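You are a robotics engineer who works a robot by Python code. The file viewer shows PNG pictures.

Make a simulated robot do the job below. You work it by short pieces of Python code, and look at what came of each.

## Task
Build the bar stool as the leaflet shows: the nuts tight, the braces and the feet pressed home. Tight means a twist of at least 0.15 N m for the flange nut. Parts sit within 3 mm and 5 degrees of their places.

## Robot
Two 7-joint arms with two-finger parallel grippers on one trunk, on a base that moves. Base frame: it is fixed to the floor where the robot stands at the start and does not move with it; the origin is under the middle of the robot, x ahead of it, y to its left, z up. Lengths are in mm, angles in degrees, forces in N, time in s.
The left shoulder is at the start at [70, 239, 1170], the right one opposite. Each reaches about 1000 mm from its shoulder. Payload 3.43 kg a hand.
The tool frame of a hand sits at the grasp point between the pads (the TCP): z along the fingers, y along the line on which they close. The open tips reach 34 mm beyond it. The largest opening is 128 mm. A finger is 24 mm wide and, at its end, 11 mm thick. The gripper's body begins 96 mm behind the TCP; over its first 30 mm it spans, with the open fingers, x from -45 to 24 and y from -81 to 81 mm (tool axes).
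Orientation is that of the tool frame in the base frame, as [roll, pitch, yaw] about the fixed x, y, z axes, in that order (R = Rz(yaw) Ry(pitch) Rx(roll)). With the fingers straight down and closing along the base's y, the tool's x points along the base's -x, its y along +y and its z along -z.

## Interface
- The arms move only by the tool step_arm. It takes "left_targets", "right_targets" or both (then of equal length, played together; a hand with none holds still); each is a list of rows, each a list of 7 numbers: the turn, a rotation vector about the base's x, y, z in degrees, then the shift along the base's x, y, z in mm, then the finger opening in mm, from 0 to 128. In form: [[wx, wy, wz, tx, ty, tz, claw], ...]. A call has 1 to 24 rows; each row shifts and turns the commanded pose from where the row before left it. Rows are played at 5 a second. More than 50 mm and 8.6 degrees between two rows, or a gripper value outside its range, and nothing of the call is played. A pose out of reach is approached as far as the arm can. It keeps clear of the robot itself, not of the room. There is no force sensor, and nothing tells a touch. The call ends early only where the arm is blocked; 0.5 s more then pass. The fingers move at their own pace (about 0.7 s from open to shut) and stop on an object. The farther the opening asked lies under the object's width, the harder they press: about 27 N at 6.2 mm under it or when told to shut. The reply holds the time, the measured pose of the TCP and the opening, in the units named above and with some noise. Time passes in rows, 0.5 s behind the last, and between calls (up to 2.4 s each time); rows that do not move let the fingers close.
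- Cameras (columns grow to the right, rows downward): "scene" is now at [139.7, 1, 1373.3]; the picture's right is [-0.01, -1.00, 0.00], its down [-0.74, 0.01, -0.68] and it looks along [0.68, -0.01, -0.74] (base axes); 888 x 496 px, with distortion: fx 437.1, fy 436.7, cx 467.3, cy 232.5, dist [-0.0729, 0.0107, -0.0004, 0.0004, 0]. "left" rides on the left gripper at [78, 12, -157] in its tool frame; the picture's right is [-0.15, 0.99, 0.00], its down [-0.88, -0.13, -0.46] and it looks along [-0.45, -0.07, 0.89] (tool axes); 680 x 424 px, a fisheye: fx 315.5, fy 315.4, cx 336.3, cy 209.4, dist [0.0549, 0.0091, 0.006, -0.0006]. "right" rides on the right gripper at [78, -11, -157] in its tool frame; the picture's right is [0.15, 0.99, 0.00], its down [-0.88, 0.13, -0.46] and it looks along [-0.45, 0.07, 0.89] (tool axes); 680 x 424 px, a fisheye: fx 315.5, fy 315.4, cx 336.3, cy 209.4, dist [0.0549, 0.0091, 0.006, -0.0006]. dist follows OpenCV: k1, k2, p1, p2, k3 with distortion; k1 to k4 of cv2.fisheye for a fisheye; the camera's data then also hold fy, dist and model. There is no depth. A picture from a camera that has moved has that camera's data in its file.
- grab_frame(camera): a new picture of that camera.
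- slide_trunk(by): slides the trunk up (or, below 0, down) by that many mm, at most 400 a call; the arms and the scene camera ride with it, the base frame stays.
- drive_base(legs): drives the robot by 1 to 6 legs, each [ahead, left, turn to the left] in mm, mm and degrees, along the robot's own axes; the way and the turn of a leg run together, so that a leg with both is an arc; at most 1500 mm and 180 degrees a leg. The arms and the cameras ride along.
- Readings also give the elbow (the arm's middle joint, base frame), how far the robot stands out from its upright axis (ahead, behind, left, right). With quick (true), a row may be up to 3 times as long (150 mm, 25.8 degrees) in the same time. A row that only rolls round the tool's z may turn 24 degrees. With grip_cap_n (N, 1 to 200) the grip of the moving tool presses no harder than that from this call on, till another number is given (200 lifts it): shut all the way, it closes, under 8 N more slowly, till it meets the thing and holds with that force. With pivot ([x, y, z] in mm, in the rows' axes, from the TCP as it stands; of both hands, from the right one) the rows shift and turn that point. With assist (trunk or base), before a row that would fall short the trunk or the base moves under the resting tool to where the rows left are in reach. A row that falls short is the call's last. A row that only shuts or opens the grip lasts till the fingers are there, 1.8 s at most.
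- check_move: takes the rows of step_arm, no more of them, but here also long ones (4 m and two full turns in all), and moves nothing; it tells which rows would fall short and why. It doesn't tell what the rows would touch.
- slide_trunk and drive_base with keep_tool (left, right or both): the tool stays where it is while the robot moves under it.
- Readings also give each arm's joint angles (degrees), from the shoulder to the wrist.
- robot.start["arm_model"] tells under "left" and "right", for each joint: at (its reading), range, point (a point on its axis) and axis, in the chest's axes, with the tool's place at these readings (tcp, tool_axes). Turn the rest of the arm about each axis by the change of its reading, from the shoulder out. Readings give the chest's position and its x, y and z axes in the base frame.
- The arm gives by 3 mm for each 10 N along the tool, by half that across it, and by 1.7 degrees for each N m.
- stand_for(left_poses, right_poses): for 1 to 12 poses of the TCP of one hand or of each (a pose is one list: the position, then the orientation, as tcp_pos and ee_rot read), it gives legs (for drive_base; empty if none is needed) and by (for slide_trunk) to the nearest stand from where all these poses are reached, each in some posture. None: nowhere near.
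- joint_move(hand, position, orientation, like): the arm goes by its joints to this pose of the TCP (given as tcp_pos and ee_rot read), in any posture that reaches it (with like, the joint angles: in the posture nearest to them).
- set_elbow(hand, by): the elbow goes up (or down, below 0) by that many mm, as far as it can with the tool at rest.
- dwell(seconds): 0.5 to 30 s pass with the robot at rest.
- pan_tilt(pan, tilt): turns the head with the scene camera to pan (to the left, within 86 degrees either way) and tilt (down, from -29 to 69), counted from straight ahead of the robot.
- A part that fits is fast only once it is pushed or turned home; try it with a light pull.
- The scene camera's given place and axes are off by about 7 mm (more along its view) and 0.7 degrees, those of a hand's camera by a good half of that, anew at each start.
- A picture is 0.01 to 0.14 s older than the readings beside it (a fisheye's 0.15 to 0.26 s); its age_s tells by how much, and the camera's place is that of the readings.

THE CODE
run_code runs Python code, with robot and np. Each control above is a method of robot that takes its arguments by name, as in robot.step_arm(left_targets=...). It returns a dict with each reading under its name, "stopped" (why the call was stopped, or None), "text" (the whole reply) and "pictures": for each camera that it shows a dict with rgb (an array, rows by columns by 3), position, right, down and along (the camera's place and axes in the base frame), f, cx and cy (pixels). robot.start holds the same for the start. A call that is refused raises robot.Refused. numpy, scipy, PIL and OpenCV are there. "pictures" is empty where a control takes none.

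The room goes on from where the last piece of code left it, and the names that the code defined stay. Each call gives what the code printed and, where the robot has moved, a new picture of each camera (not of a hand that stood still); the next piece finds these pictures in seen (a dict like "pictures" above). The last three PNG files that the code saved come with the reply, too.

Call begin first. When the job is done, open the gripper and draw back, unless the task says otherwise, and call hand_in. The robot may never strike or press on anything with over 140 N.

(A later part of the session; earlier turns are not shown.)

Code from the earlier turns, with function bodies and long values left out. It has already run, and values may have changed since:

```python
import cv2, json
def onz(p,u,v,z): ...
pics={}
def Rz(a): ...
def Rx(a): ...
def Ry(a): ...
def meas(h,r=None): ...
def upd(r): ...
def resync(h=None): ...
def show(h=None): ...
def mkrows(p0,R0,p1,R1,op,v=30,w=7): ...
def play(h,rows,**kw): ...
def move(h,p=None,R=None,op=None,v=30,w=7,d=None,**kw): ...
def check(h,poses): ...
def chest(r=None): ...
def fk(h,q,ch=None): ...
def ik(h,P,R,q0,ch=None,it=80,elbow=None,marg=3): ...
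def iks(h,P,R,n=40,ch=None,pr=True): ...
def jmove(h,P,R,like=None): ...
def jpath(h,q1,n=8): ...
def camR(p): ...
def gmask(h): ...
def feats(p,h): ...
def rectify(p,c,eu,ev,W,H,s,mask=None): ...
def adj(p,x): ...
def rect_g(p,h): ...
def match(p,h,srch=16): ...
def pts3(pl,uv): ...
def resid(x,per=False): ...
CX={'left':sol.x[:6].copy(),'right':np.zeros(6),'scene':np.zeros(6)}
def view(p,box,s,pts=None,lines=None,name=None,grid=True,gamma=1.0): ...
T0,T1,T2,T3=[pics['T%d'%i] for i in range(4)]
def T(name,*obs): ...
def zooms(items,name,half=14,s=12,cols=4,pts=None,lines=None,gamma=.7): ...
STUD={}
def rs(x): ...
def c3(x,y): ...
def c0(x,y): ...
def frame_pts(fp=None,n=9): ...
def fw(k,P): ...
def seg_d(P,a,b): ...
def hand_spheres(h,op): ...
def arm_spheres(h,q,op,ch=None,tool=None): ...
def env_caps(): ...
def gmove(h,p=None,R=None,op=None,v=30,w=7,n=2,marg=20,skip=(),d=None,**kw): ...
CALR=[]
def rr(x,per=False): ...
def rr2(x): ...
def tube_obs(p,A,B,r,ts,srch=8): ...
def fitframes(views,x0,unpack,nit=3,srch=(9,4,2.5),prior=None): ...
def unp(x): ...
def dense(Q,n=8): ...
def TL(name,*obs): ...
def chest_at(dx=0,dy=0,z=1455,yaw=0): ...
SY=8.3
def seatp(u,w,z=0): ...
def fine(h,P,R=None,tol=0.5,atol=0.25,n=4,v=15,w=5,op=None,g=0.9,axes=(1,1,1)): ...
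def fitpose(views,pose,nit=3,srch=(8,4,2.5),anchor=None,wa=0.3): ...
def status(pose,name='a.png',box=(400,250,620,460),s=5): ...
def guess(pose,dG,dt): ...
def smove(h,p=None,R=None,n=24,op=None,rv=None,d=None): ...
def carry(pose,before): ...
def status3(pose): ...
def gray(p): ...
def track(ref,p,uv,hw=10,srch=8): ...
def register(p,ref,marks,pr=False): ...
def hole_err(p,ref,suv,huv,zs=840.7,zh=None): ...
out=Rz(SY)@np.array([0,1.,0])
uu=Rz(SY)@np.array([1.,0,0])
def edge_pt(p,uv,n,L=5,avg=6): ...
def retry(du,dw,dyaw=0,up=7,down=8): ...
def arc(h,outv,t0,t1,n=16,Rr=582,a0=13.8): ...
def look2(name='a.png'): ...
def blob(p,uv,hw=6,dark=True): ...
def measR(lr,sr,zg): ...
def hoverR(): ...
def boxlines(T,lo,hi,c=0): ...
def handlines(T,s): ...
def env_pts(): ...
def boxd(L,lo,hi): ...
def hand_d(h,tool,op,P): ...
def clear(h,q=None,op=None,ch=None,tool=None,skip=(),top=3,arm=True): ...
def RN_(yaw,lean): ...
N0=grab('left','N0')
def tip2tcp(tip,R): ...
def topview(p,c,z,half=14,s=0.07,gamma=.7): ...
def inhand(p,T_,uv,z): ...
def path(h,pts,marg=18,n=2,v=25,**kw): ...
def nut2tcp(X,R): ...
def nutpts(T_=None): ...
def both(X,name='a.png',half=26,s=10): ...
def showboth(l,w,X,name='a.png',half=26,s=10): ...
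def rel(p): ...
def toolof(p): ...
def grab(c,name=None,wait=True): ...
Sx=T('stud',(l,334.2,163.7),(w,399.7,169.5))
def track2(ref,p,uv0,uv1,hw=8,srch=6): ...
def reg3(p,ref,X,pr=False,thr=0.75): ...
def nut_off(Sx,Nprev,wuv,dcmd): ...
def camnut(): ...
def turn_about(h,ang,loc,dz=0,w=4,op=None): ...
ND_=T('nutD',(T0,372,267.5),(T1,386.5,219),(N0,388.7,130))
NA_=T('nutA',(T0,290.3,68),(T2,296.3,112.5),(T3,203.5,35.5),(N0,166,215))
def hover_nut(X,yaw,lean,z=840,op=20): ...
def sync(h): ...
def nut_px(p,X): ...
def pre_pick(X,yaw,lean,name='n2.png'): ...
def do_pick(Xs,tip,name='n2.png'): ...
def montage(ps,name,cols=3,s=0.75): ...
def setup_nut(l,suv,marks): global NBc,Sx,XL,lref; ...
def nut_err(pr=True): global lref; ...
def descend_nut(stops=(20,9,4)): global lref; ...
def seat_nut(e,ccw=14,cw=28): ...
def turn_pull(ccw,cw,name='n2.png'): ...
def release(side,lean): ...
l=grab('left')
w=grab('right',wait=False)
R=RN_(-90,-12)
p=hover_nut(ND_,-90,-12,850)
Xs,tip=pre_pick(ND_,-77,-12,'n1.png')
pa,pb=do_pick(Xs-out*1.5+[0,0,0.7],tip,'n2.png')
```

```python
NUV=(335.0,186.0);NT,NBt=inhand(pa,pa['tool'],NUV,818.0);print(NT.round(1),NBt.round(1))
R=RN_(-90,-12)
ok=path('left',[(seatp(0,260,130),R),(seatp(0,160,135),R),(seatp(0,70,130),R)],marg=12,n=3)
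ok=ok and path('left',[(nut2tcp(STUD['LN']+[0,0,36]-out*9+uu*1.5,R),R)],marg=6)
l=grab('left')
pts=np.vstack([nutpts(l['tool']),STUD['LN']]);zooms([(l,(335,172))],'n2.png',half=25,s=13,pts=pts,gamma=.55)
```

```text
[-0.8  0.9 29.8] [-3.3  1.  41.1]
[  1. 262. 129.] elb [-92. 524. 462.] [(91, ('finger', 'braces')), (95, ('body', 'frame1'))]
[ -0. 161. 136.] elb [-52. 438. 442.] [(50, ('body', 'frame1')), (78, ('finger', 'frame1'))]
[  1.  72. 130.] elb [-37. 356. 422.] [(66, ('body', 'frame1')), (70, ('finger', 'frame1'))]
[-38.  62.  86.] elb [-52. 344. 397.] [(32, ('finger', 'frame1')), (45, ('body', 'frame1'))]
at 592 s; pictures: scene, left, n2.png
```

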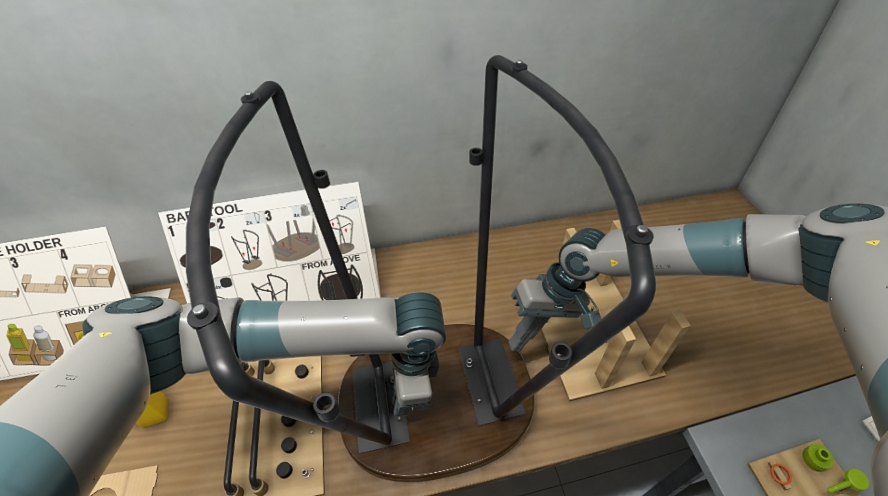

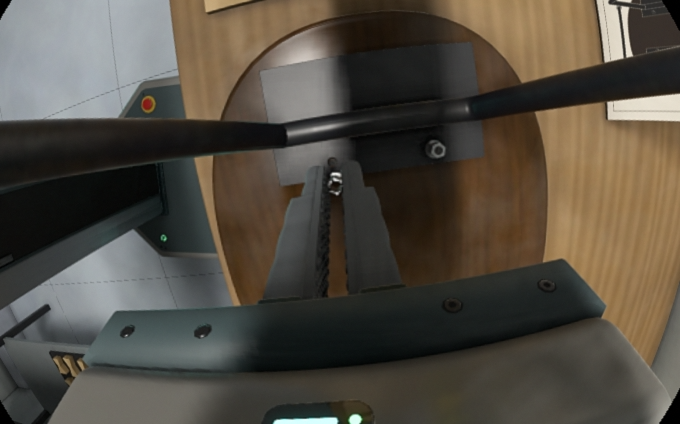

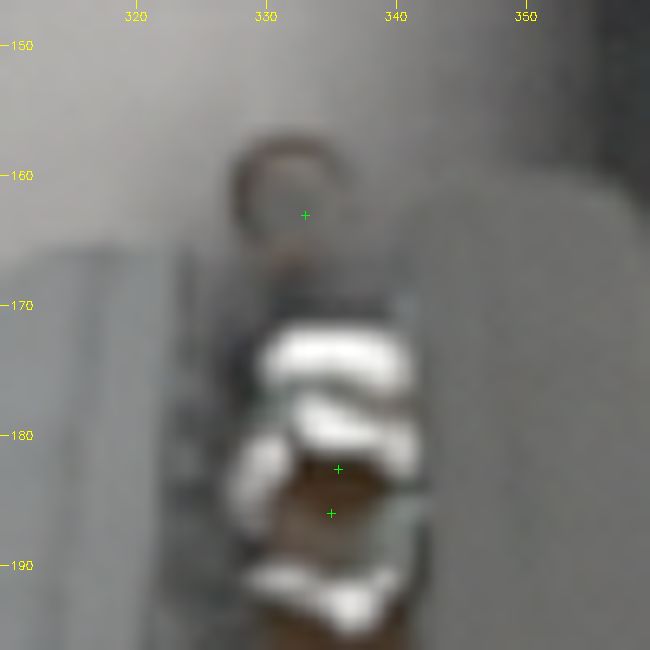

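```python
setup_nut(l,(331.9,163.0),[(435,149,846),(278,185,832.5),(260,71,832.5),(471,42,832.5),(484,157,832.5),(285,134,850),(469,107,850)])
e,l=descend_nut()
zooms([(l,(335,180))],'n2.png',half=20,s=14,pts=np.array([Sx,Sx-e]),gamma=.55)
```

```text
stud-nut bottom [ -2.47   9.01 -34.32] cmd z 917.4 tool z 916.0 916.8
stud-nut bottom [  1.36  -0.16 -20.25] cmd z 903.1 tool z 901.7 903.4
stud-nut bottom [ 0.84 -0.21 -9.32] cmd z 891.8 tool z 892.1 892.4
stud-nut bottom [-1.04 -0.49 -4.1 ] cmd z 886.5 tool z 886.9 886.4
stud-nut bottom [-0.74  0.94 -3.93] cmd z 886.5 tool z 887.1 885.9
stud-nut bottom [ 0.49 -0.3  -3.16] cmd z 886.5 tool z 886.1 886.0
stud-nut bottom [ 0.28 -0.77 -3.44] cmd z 886.5 tool z 885.8 887.1
at 602 s; pictures: scene, left, n2.png
```

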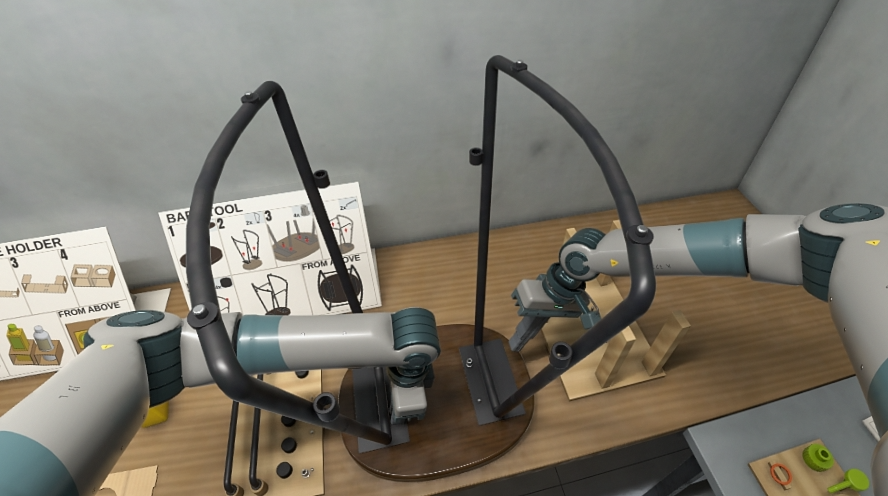

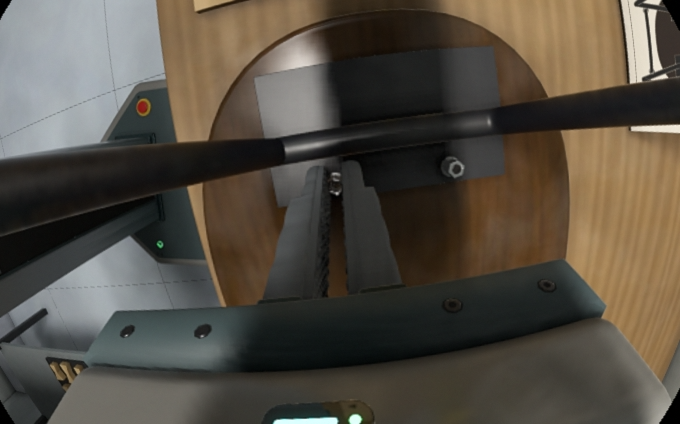

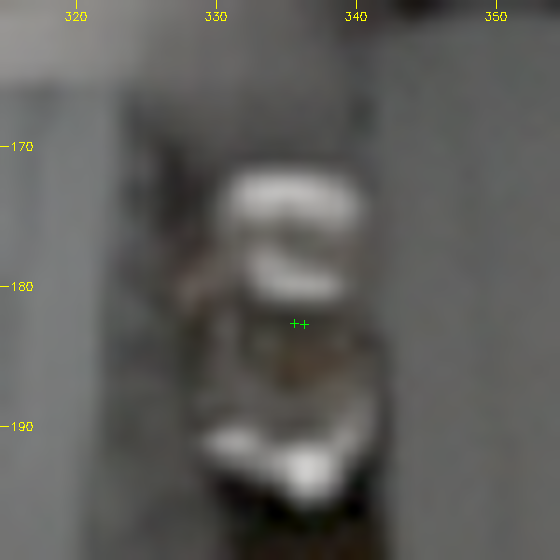

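```python
smove('left',d=e*[.4,.4,0],n=2)
e,l=seat_nut(e)
zooms([(l,(335,180))],'n2.png',half=20,s=12,pts=np.array([Sx,Sx-e]),gamma=.55)
row=[]
for a in range(-30,31,10):
    Ra=Rz(a)@l['tool'][1];T_=(STUD['LN']-[0,0,2]-Ra@NBt,Ra);c=clear('left',op=9.5,tool=T_,top=2,arm=False);row.append((a,c[0][0],c[0][1][0],c[1][0],c[1][1][0]))
print(row)
```

```text
stud-nut bottom [ 0.27 -0.96 -0.83] cmd z 884.1 tool z 883.6 884.1
stud-nut bottom [-0.55  0.01  2.24] cmd z 881.6 tool z 880.8 879.6
stud-nut bottom [0.38 0.11 4.41] cmd z 878.6 tool z 878.1 876.7
stud-nut bottom [0.39 0.1  4.47] cmd z 878.6 tool z 878.0 876.7
[(-30, -1, 'finger', 2, 'body'), (-20, 1, 'finger', 9, 'body'), (-10, 3, 'finger', 20, 'body'), (0, 5, 'finger', 31, 'body'), (10, 3, 'finger', 42, 'body'), (20, 1, 'finger', 49, 'cam'), (30, 0, 'finger', 38, 'cam')]
at 610 s; pictures: scene, left, n2.png
```

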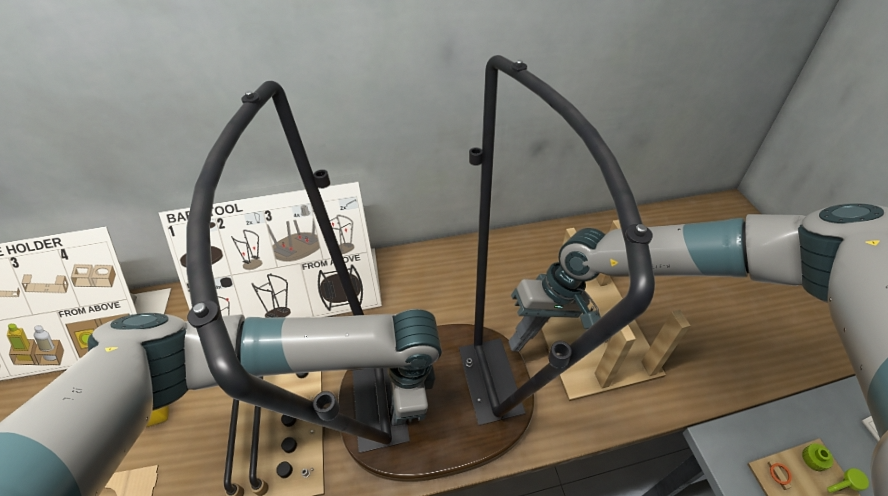

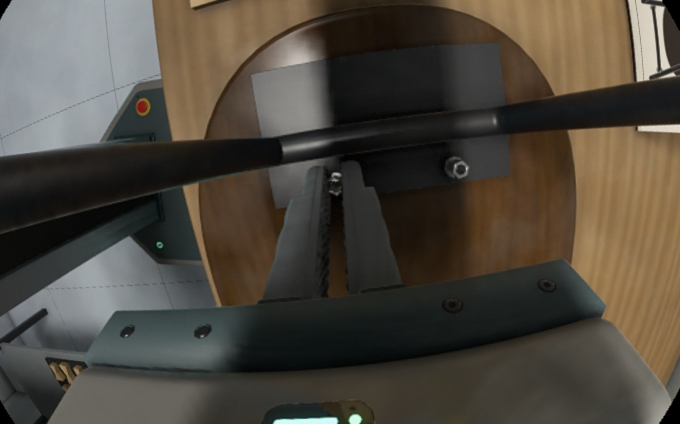

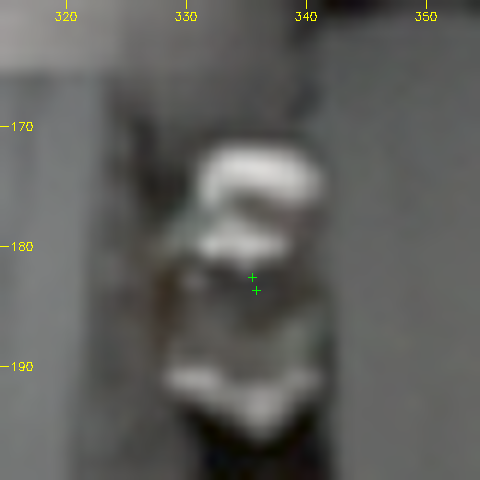

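```python
smove('left',d=[0,0,-3],n=4);e,l=nut_err()
smove('left',d=[0,0,-1],n=3);e,l=nut_err()
if e[2]<6:
    smove('left',d=[0,0,1],n=2);turn_pull(18,29)
```

```text
stud-nut bottom [0.47 0.06 4.68] cmd z 875.6 tool z 878.6 876.6
stud-nut bottom [0.4  0.08 4.51] cmd z 874.6 tool z 878.6 876.6
[(2, ('finger', 'frame1')), (50, ('body', 'frame1'))]
[(4, ('finger', 'frame1')), (20, ('body', 'frame1'))]
875.8 [[877.6, 876.4, 877.7], [879.6, 876.4, 877.7], [881.6, 875.8, 877.7], [883.6, 877.6, 877.8]]
at 623 s; pictures: scene, left, n2.png
```

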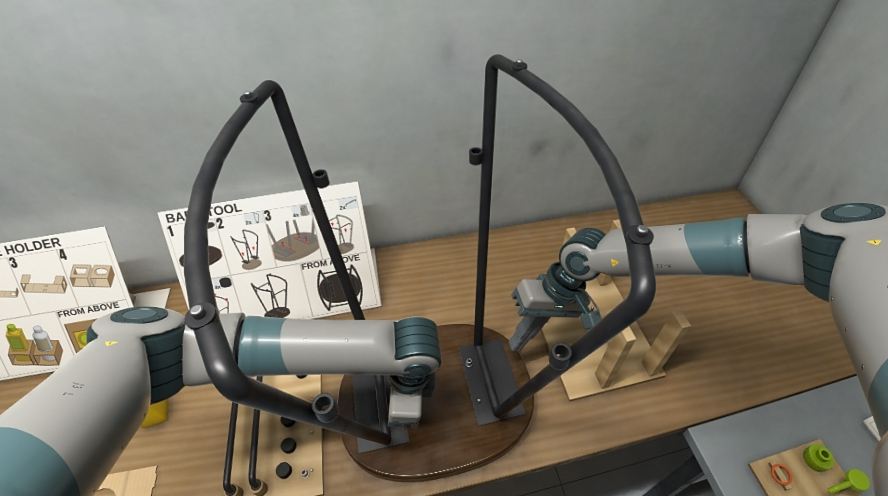

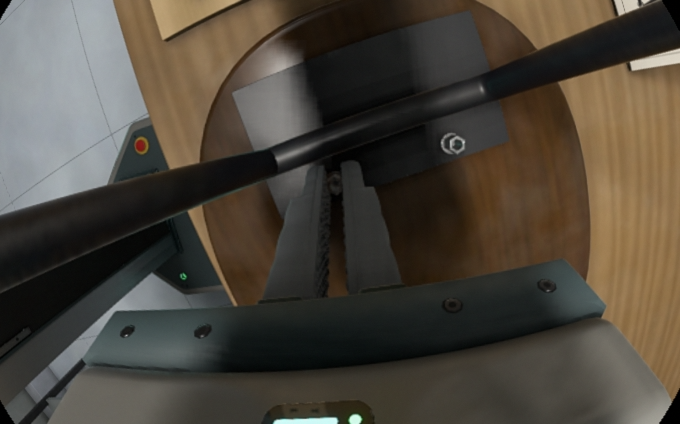

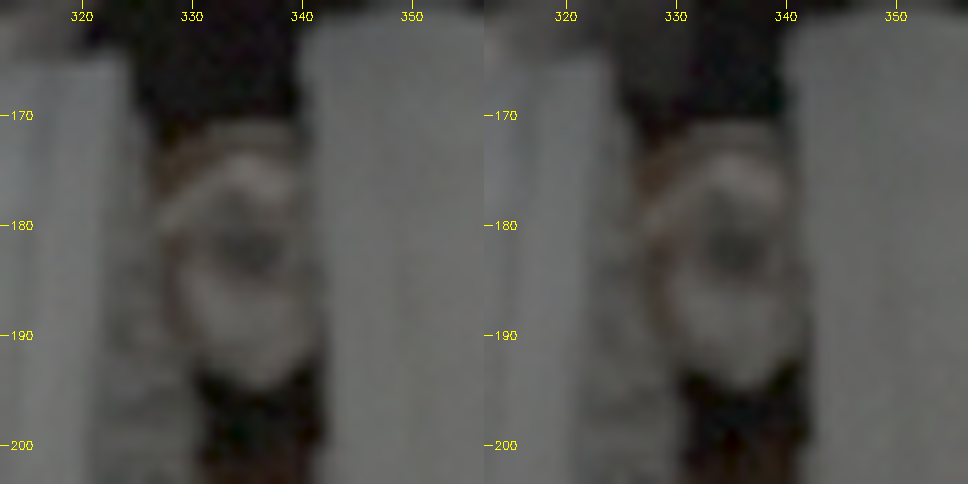

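```python
release(1,-12)
l=grab('left');w=grab('right',wait=False);WLN=w
R=RN_(-90,-12)
ok=path('left',[(seatp(0,70,130),R),(seatp(0,160,135),R),(seatp(0,280,130),R),(seatp(-80,280,110),RN_(-90,12))],marg=12,n=3)
sync('left')
p=hover_nut(NA_,-90,12,850);print(clear('left'))
montage([topview(q,NA_,817.6) for q in(T2,T3,p)]+[view(l,(312,150,358,196),8.6,gamma=.6)],'n2.png',4,1)
```

```text
[  1.  70. 132.] elb [-34. 354. 426.] [(68, ('body', 'frame1')), (69, ('finger', 'frame1'))]
[  1. 162. 136.] elb [-54. 438. 442.] [(49, ('body', 'frame1')), (75, ('finger', 'frame1'))]
[  1. 280. 130.] elb [-99. 535. 468.] [(82, ('finger', 'braces')), (111, ('body', 'frame1'))]
[-77. 281. 109.] elb [-188.  620.  478.] [(69, ('finger', 'braces')), (127, ('body', 'frame1'))]
sync [ 0.7  1.3 -0.5]
[(60, ('finger', 'braces')), (113, ('body', 'frame1')), (117, ('body', 'braces'))]
at 639 s; pictures: scene, left, n2.png
```

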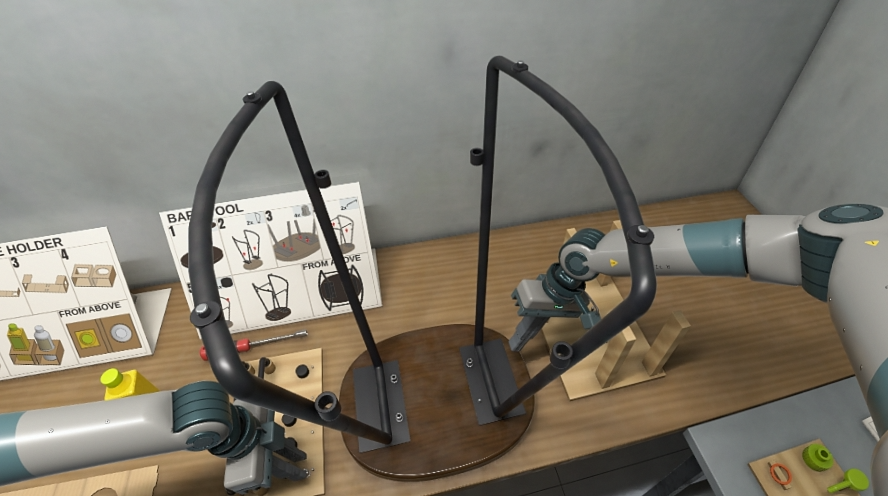

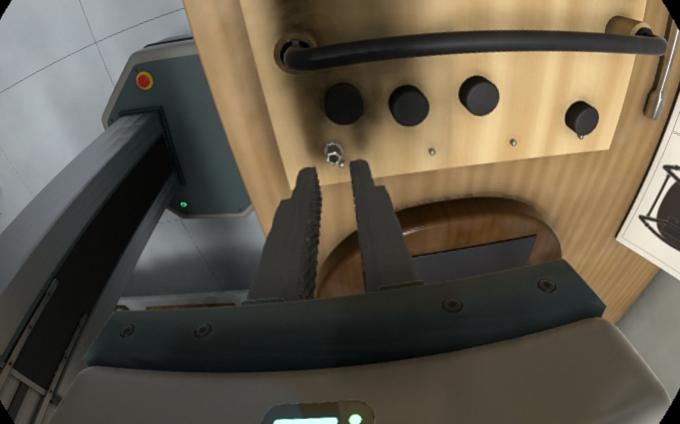

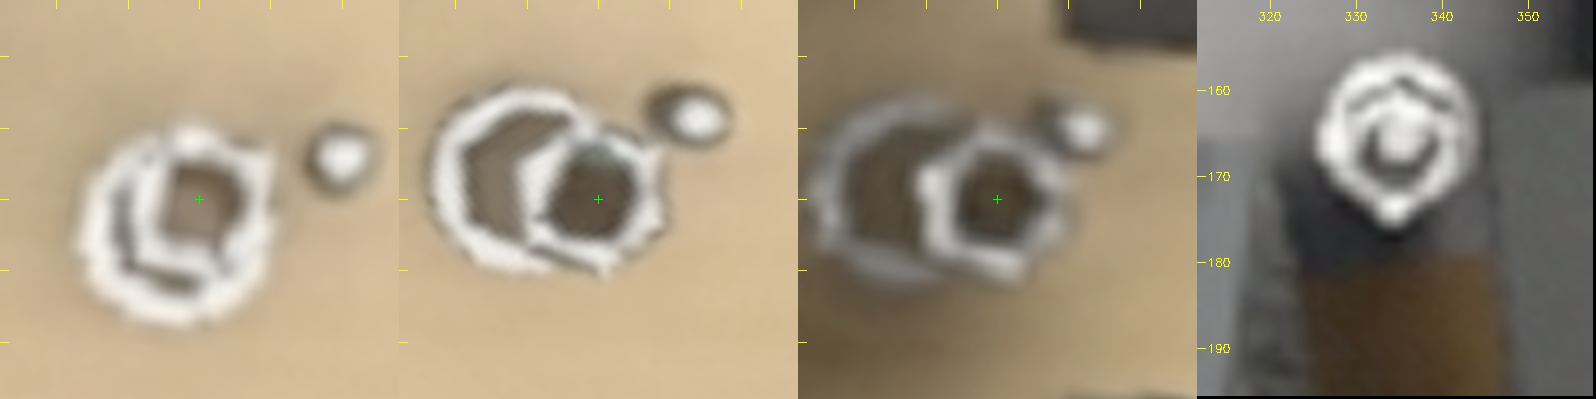

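```python
Xs,tip=pre_pick(NA_,-112,12,'n1.png')
pa,pb=do_pick(Xs,tip,'n2.png')
```

```text
nut-tip [-1.5 -2.2 -8.6] [(43, ('finger', 'braces'))]
open 9.1 tip z [534.7 262.7 811.1]
at 649 s; pictures: scene, left, n1.png, n2.png
```

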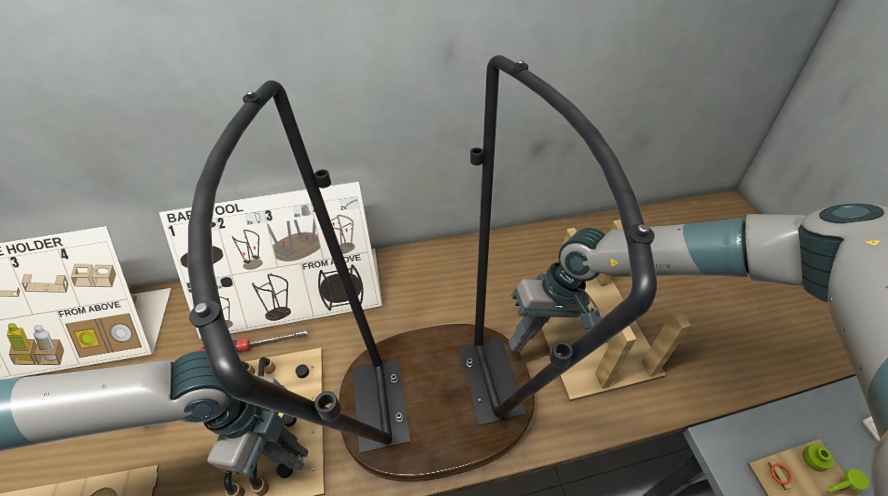

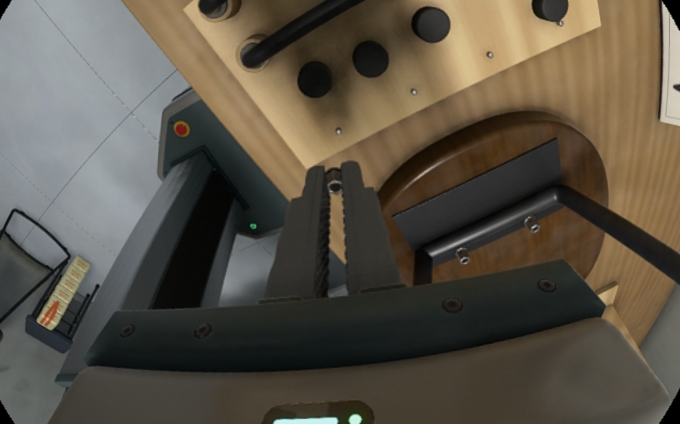

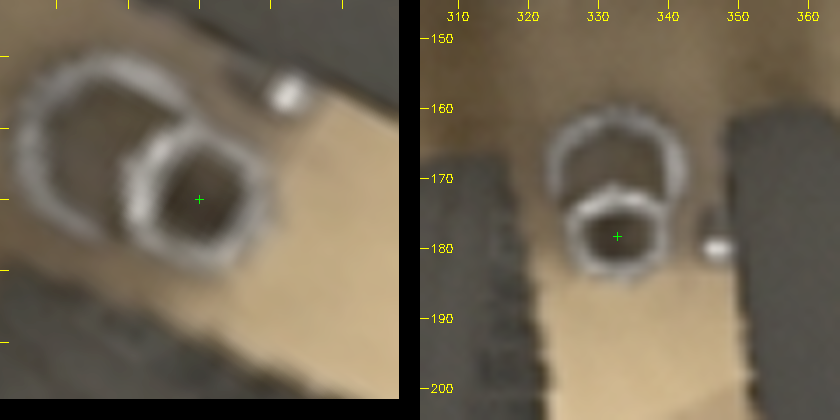

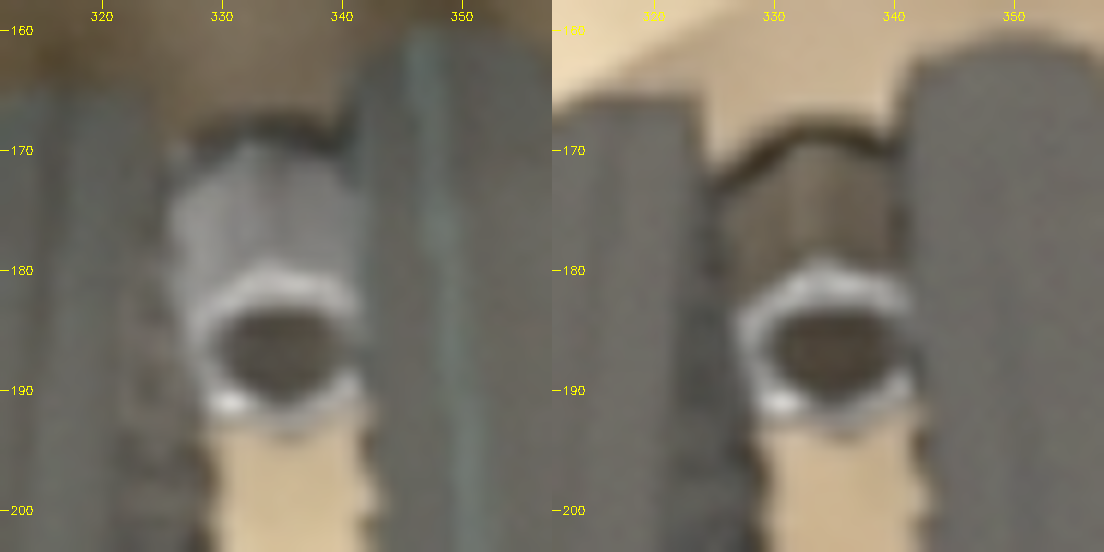

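```python
NUV=(334.9,186.7);NT,NBt=inhand(pa,pa['tool'],NUV,817.4);print(NT.round(1),NBt.round(1))
R=RN_(-90,12)
ok=path('left',[(seatp(0,260,130),R),(seatp(0,160,130),R),(seatp(0,60,130),R),(seatp(0,-30,120),R)],marg=12,n=3)
ok=ok and path('left',[(nut2tcp(STUD['RN']+[0,0,35],R),R),(nut2tcp(STUD['RN']+[0,0,19],R),R)],marg=4)
l=grab('left');w=grab('right',wait=False)
pts=np.vstack([nutpts(l['tool']),STUD['RN']]);zooms([(l,(335,175)),(w,STUD['RN']+[0,0,15])],'n2.png',half=27,s=12,pts=pts,gamma=.55)
```

```text
[-0.4  0.9 27.7] [ 2.   0.9 39. ]
[  1. 259. 129.] elb [-145.  594.  483.] [(98, ('finger', 'braces')), (134, ('body', 'frame1'))]
[ -0. 159. 128.] elb [-99. 522. 450.] [(58, ('body', 'frame1')), (73, ('finger', 'frame1'))]
[  0.  59. 132.] elb [-56. 438. 426.] [(51, ('body', 'frame1')), (81, ('finger', 'frame1'))]
[  1. -30. 119.] elb [-44. 352. 408.] [(83, ('finger', 'frame2')), (88, ('upper', 'frame1'))]
[-38. -71.  83.] elb [-56. 314. 382.] [(26, ('finger', 'frame2')), (36, ('body', 'frame2'))]
[-39. -72.  68.] elb [-62. 311. 374.] [(17, ('finger', 'frame2')), (34, ('body', 'frame2'))]
at 661 s; pictures: scene, left, n2.png
```

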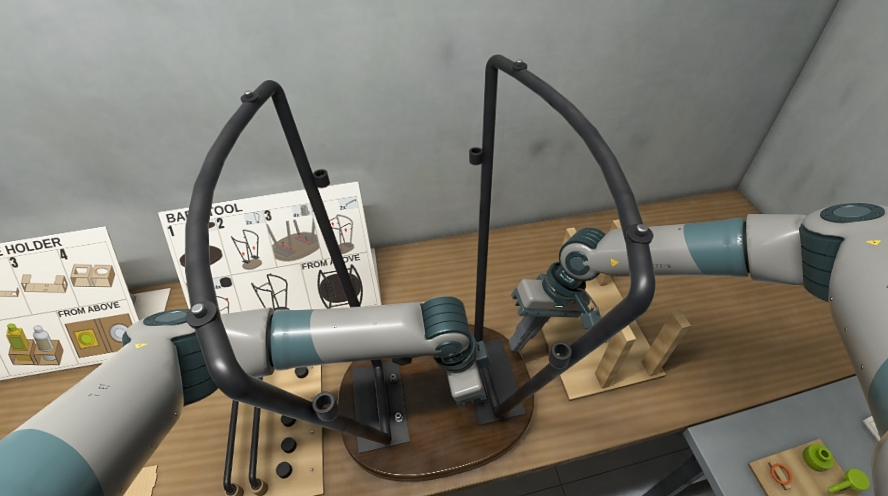

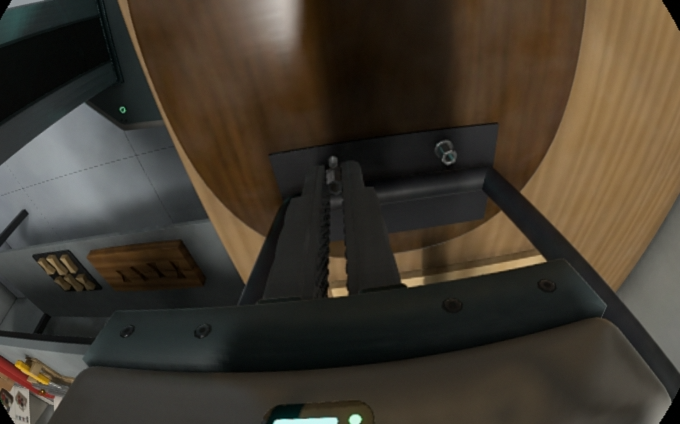

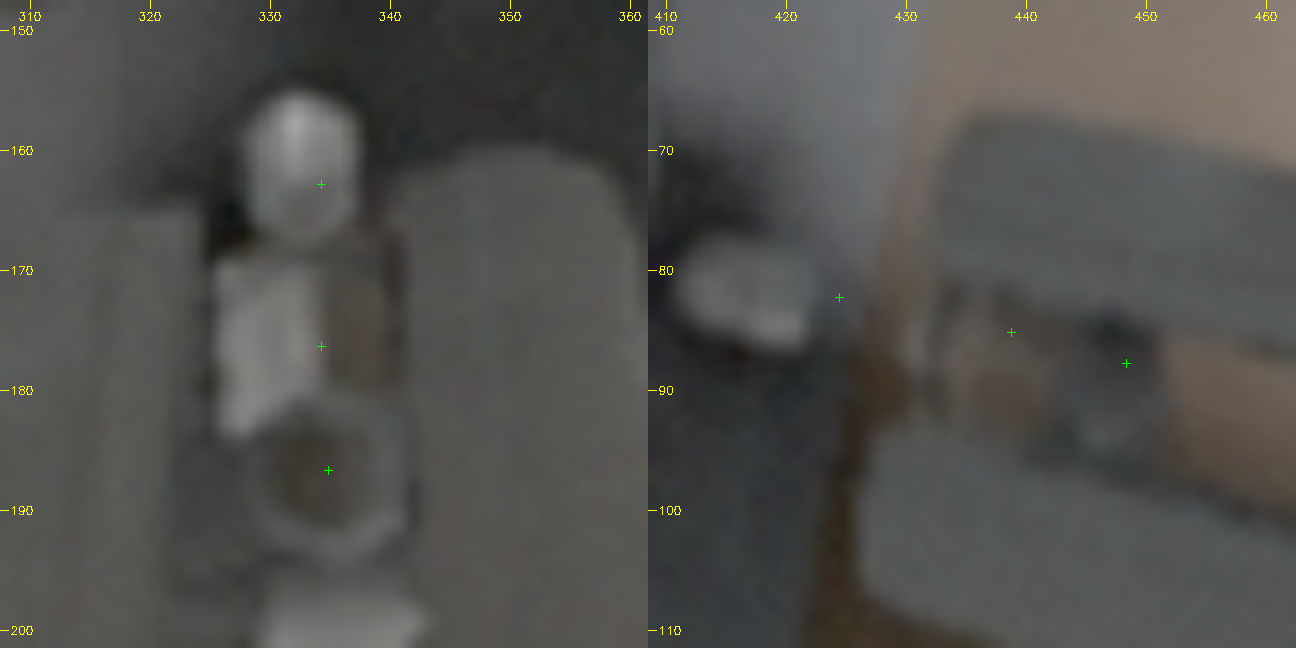

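```python
S_=T('stud',(l,332.8,164.5),(w,419.7,82.7));N_=T('nut',(l,*NUV),(w,447.3,89.7));print((Rz(-SY)@(S_-N_)).round(2))
dz=S_[2]-840.7
setup_nut(l,(332.8,164.5),[(446,152,846+dz),(270,154,832.5+dz),(497,124,832.5+dz),(485,221,832.5+dz),(487,178,850+dz)])
Sx=onz(l,332.8,164.5,S_[2]);NBc=camR(l).T@(onz(l,*NUV,N_[2])-[0,0,11.6]-np.array(l['position']))
e,l=descend_nut((10,4))
e,l=seat_nut(e)
w=grab('right');zooms([(l,(335,178)),(w,(428,85))],'n2.png',half=22,s=12,gamma=.55)
```

```text
stud [638.4 -65.4 838.5] [[1.8, -0.2], [0.4, -1.5]]
nut [638.3 -62.3 870.2] [[1.3, -0.1], [0.3, -1.0]]
[ -0.34  -3.16 -31.68]
stud-nut bottom [ -0.88  -3.13 -20.05] cmd z 898.6 tool z 897.6 897.6
stud-nut bottom [-0.15  1.19 -9.77] cmd z 888.6 tool z 886.6 886.4
stud-nut bottom [-0.08  0.36 -3.74] cmd z 882.8 tool z 882.1 882.6
stud-nut bottom [-0.29  1.19 -1.2 ] cmd z 880.1 tool z 878.0 879.3
stud-nut bottom [-0.99  1.03  2.38] cmd z 877.6 tool z 877.5 876.2
stud-nut bottom [-0.84  0.78  2.  ] cmd z 874.6 tool z 877.4 876.2
stud-nut bottom [-0.6   0.53  1.65] cmd z 874.6 tool z 876.6 876.2
at 673 s; pictures: scene, left, n2.png
```

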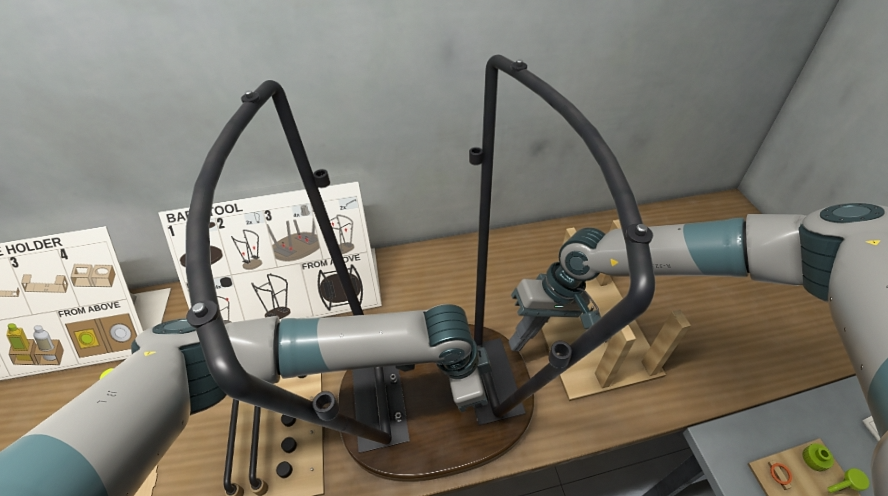

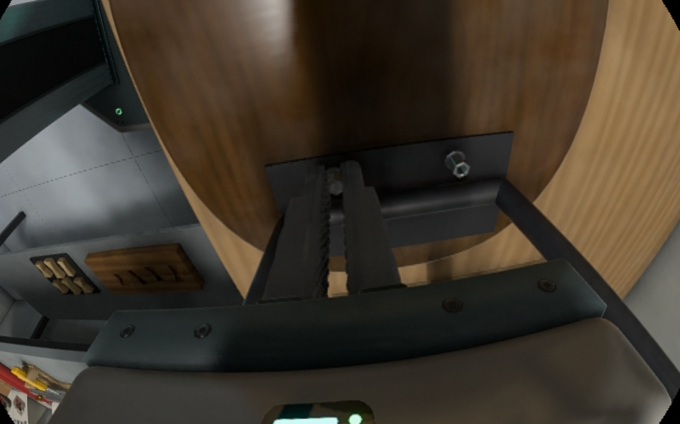

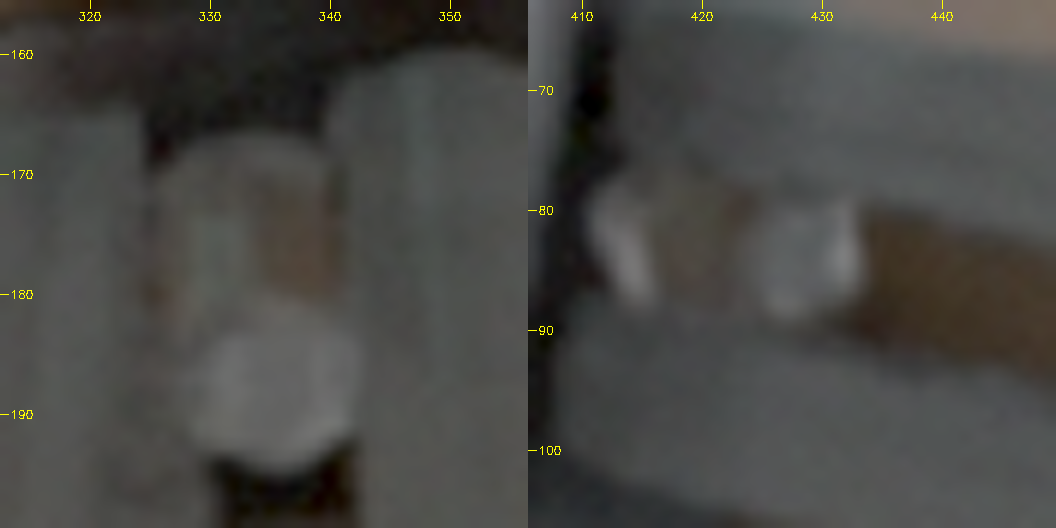

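```python
row=[]
for a in range(-30,31,10):
    Ra=Rz(a)@l['tool'][1];T_=(STUD['RN']-[0,0,2]-Ra@NBt,Ra);c=clear('left',op=9.5,tool=T_,top=2,arm=False);row.append((a,c[0][0],c[0][1][0],c[1][0],c[1][1][0]))
print(row)
smove('left',d=[0,0,-0.7],n=2)
turn_pull(11,27)
```

```text
[(-30, 1, 'finger', 46, 'body'), (-20, 2, 'finger', 45, 'body'), (-10, 4, 'finger', 43, 'body'), (0, 6, 'finger', 32, 'body'), (10, 4, 'finger', 20, 'body'), (20, 2, 'finger', 9, 'body'), (30, 0, 'finger', 2, 'body')]
[(2, ('finger', 'frame2')), (18, ('body', 'frame2'))]
[(1, ('finger', 'frame2')), (44, ('body', 'frame2'))]
876.3 [[875.9, 876.3, 876.2], [877.9, 876.3, 876.2], [879.9, 876.3, 876.2], [881.9, 876.3, 876.3]]
at 682 s; pictures: scene, left, n2.png
```

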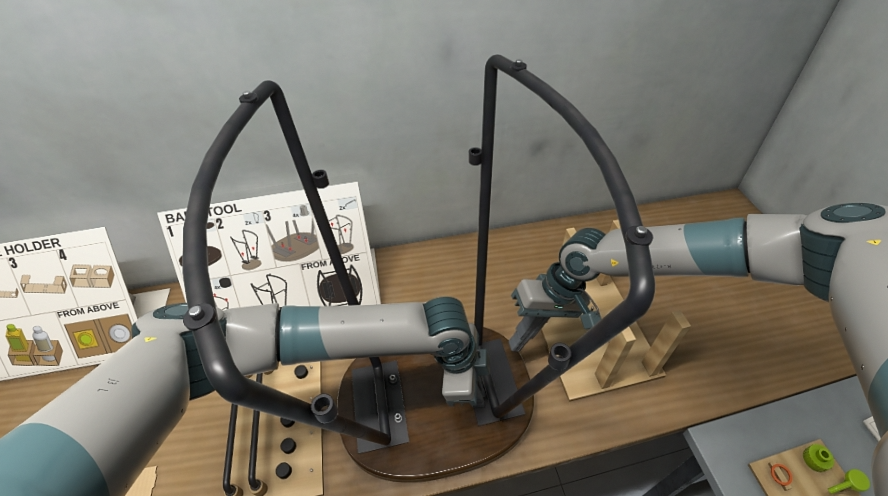

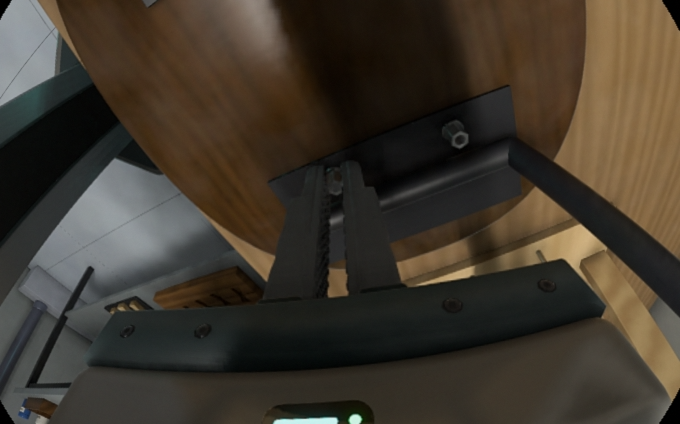

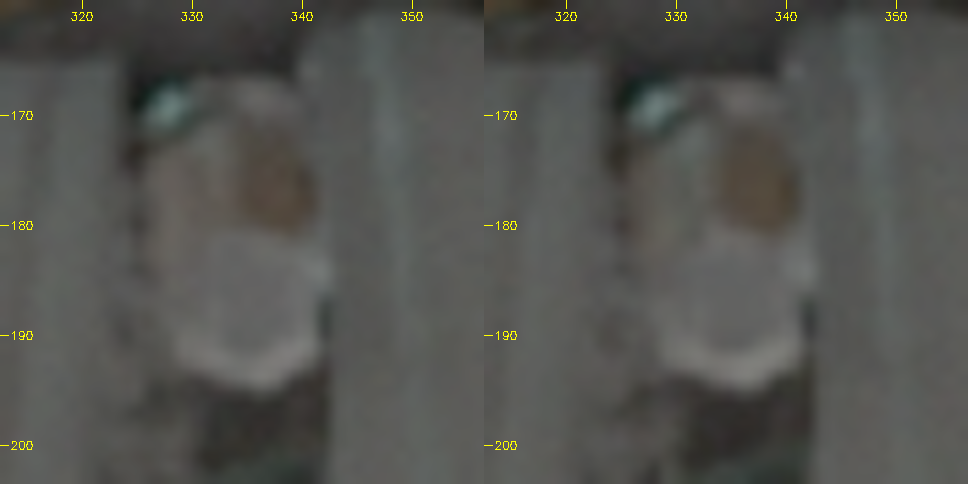

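```python
release(-1,12)
l=grab('left');w=grab('right',wait=False);WALL=w
R=RN_(-90,12)
ok=path('left',[(seatp(0,-30,120),R),(seatp(0,100,130),R),(seatp(0,280,130),R)],marg=12,n=3)
sync('left')
ok=path('left',[(np.array([790,420,930.]),RN_(-90,0))],marg=15,n=4)
D0=grab('left','D0')
ok=path('left',[(np.array([800,440,900.]),RN_(-40,15))],marg=15,n=4)
D1=grab('left','D1')
view(D0,(350,20,520,290),5,name='n1.png',gamma=.7);view(D1,(240,60,480,290),5,name='n2.png',gamma=.7)
```

```text
[ -0. -29. 119.] elb [-42. 354. 409.] [(83, ('finger', 'frame2')), (88, ('upper', 'frame1'))]
[  1. 101. 128.] elb [-70. 472. 438.] [(47, ('body', 'frame1')), (64, ('finger', 'frame1'))]
[ -1. 281. 128.] elb [-156.  603.  493.] [(83, ('finger', 'braces')), (155, ('body', 'frame1'))]
sync [-1.3  1.5 -1.7]
[186. 378. 101.] elb [-89. 529. 486.] [(43, ('finger', 'braces')), (65, ('finger', 'leaflet'))]
[197. 396.  70.] elb [-124.  559.  464.] [(30, ('finger', 'braces')), (35, ('finger', 'leaflet'))]
at 702 s; pictures: scene, left, n1.png, n2.png
```

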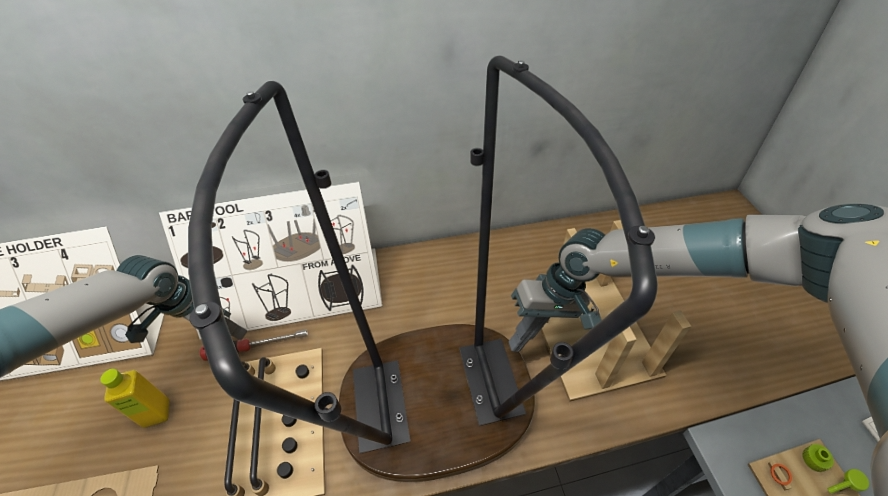

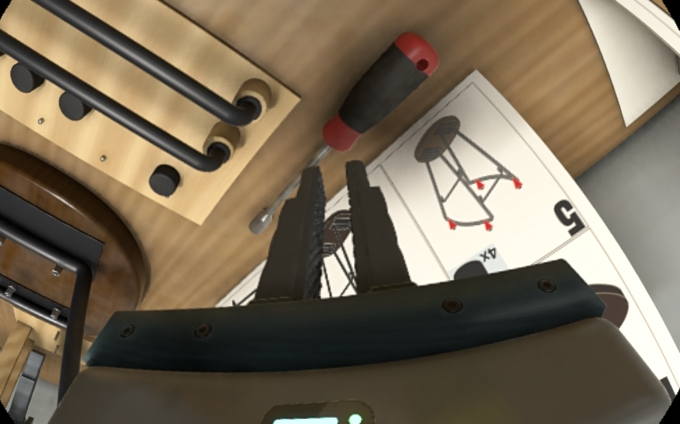

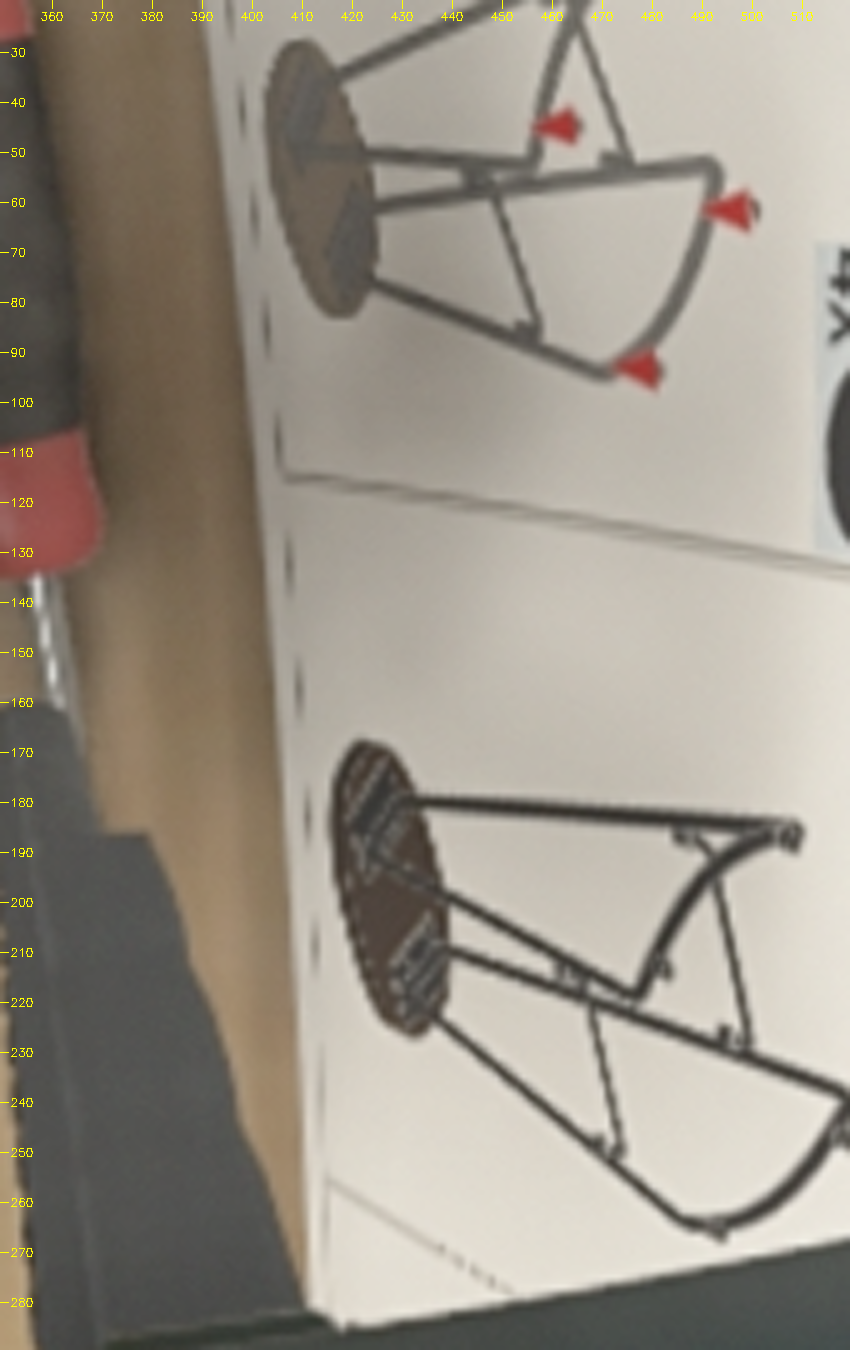

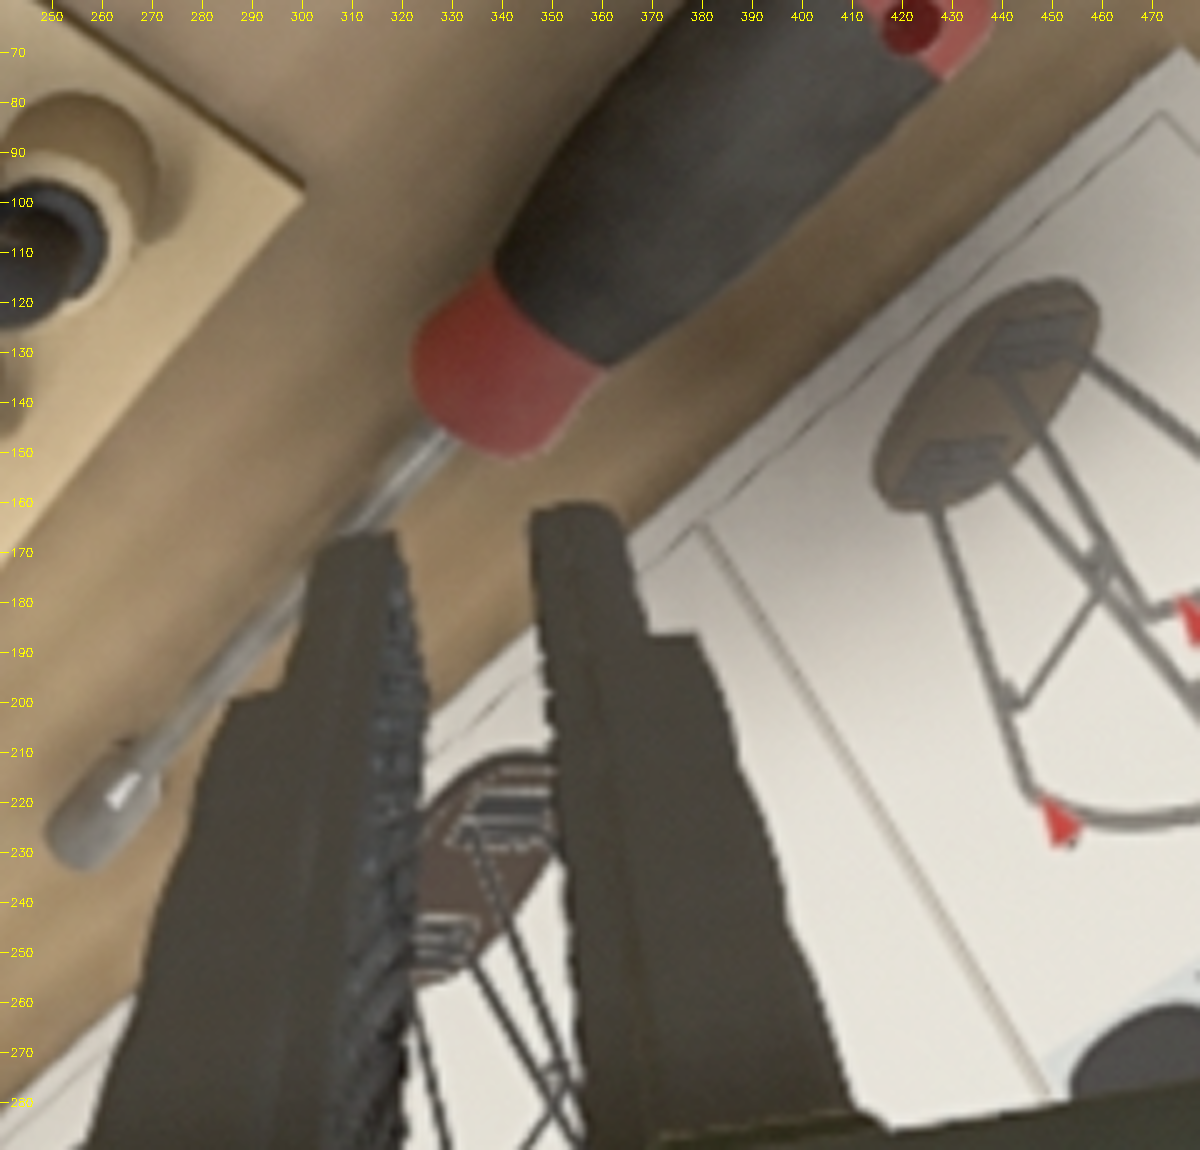

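```python
def topv(p,c,hw,hu,s,gamma=.7,st=20):
    W,H=int(2*hw/s),int(2*hu/s);im=rectify(p,np.array(c,float),-out,-uu,W,H,s);im=(255*(im/255.)**gamma).astype(np.uint8).copy()
    for k in range(-int(hw//st)*st,int(hw)+1,st):
        a=int(W/2-k/s);cv2.line(im,(a,0),(a,8),(255,255,0));cv2.putText(im,str(k),(a-10,20),0,.35,(255,255,0))
    for k in range(-int(hu//st)*st,int(hu)+1,st):
        a=int(H/2-k/s);cv2.line(im,(0,a),(8,a),(255,255,0));cv2.putText(im,str(k),(10,a+4),0,.35,(255,255,0))
    cv2.drawMarker(im,(W//2,H//2),(0,255,0),cv2.MARKER_CROSS,9,1);return im
DC=np.array([815,425,815.])
montage([topv(p,DC,140,45,0.2) for p in(D0,D1,adj(pics['L0'],CX['left']),CALR[3] and adj(CALR[3],CX['right']))],'n1.png',1,1)
```

```text
at 702 s; pictures: n1.png
```

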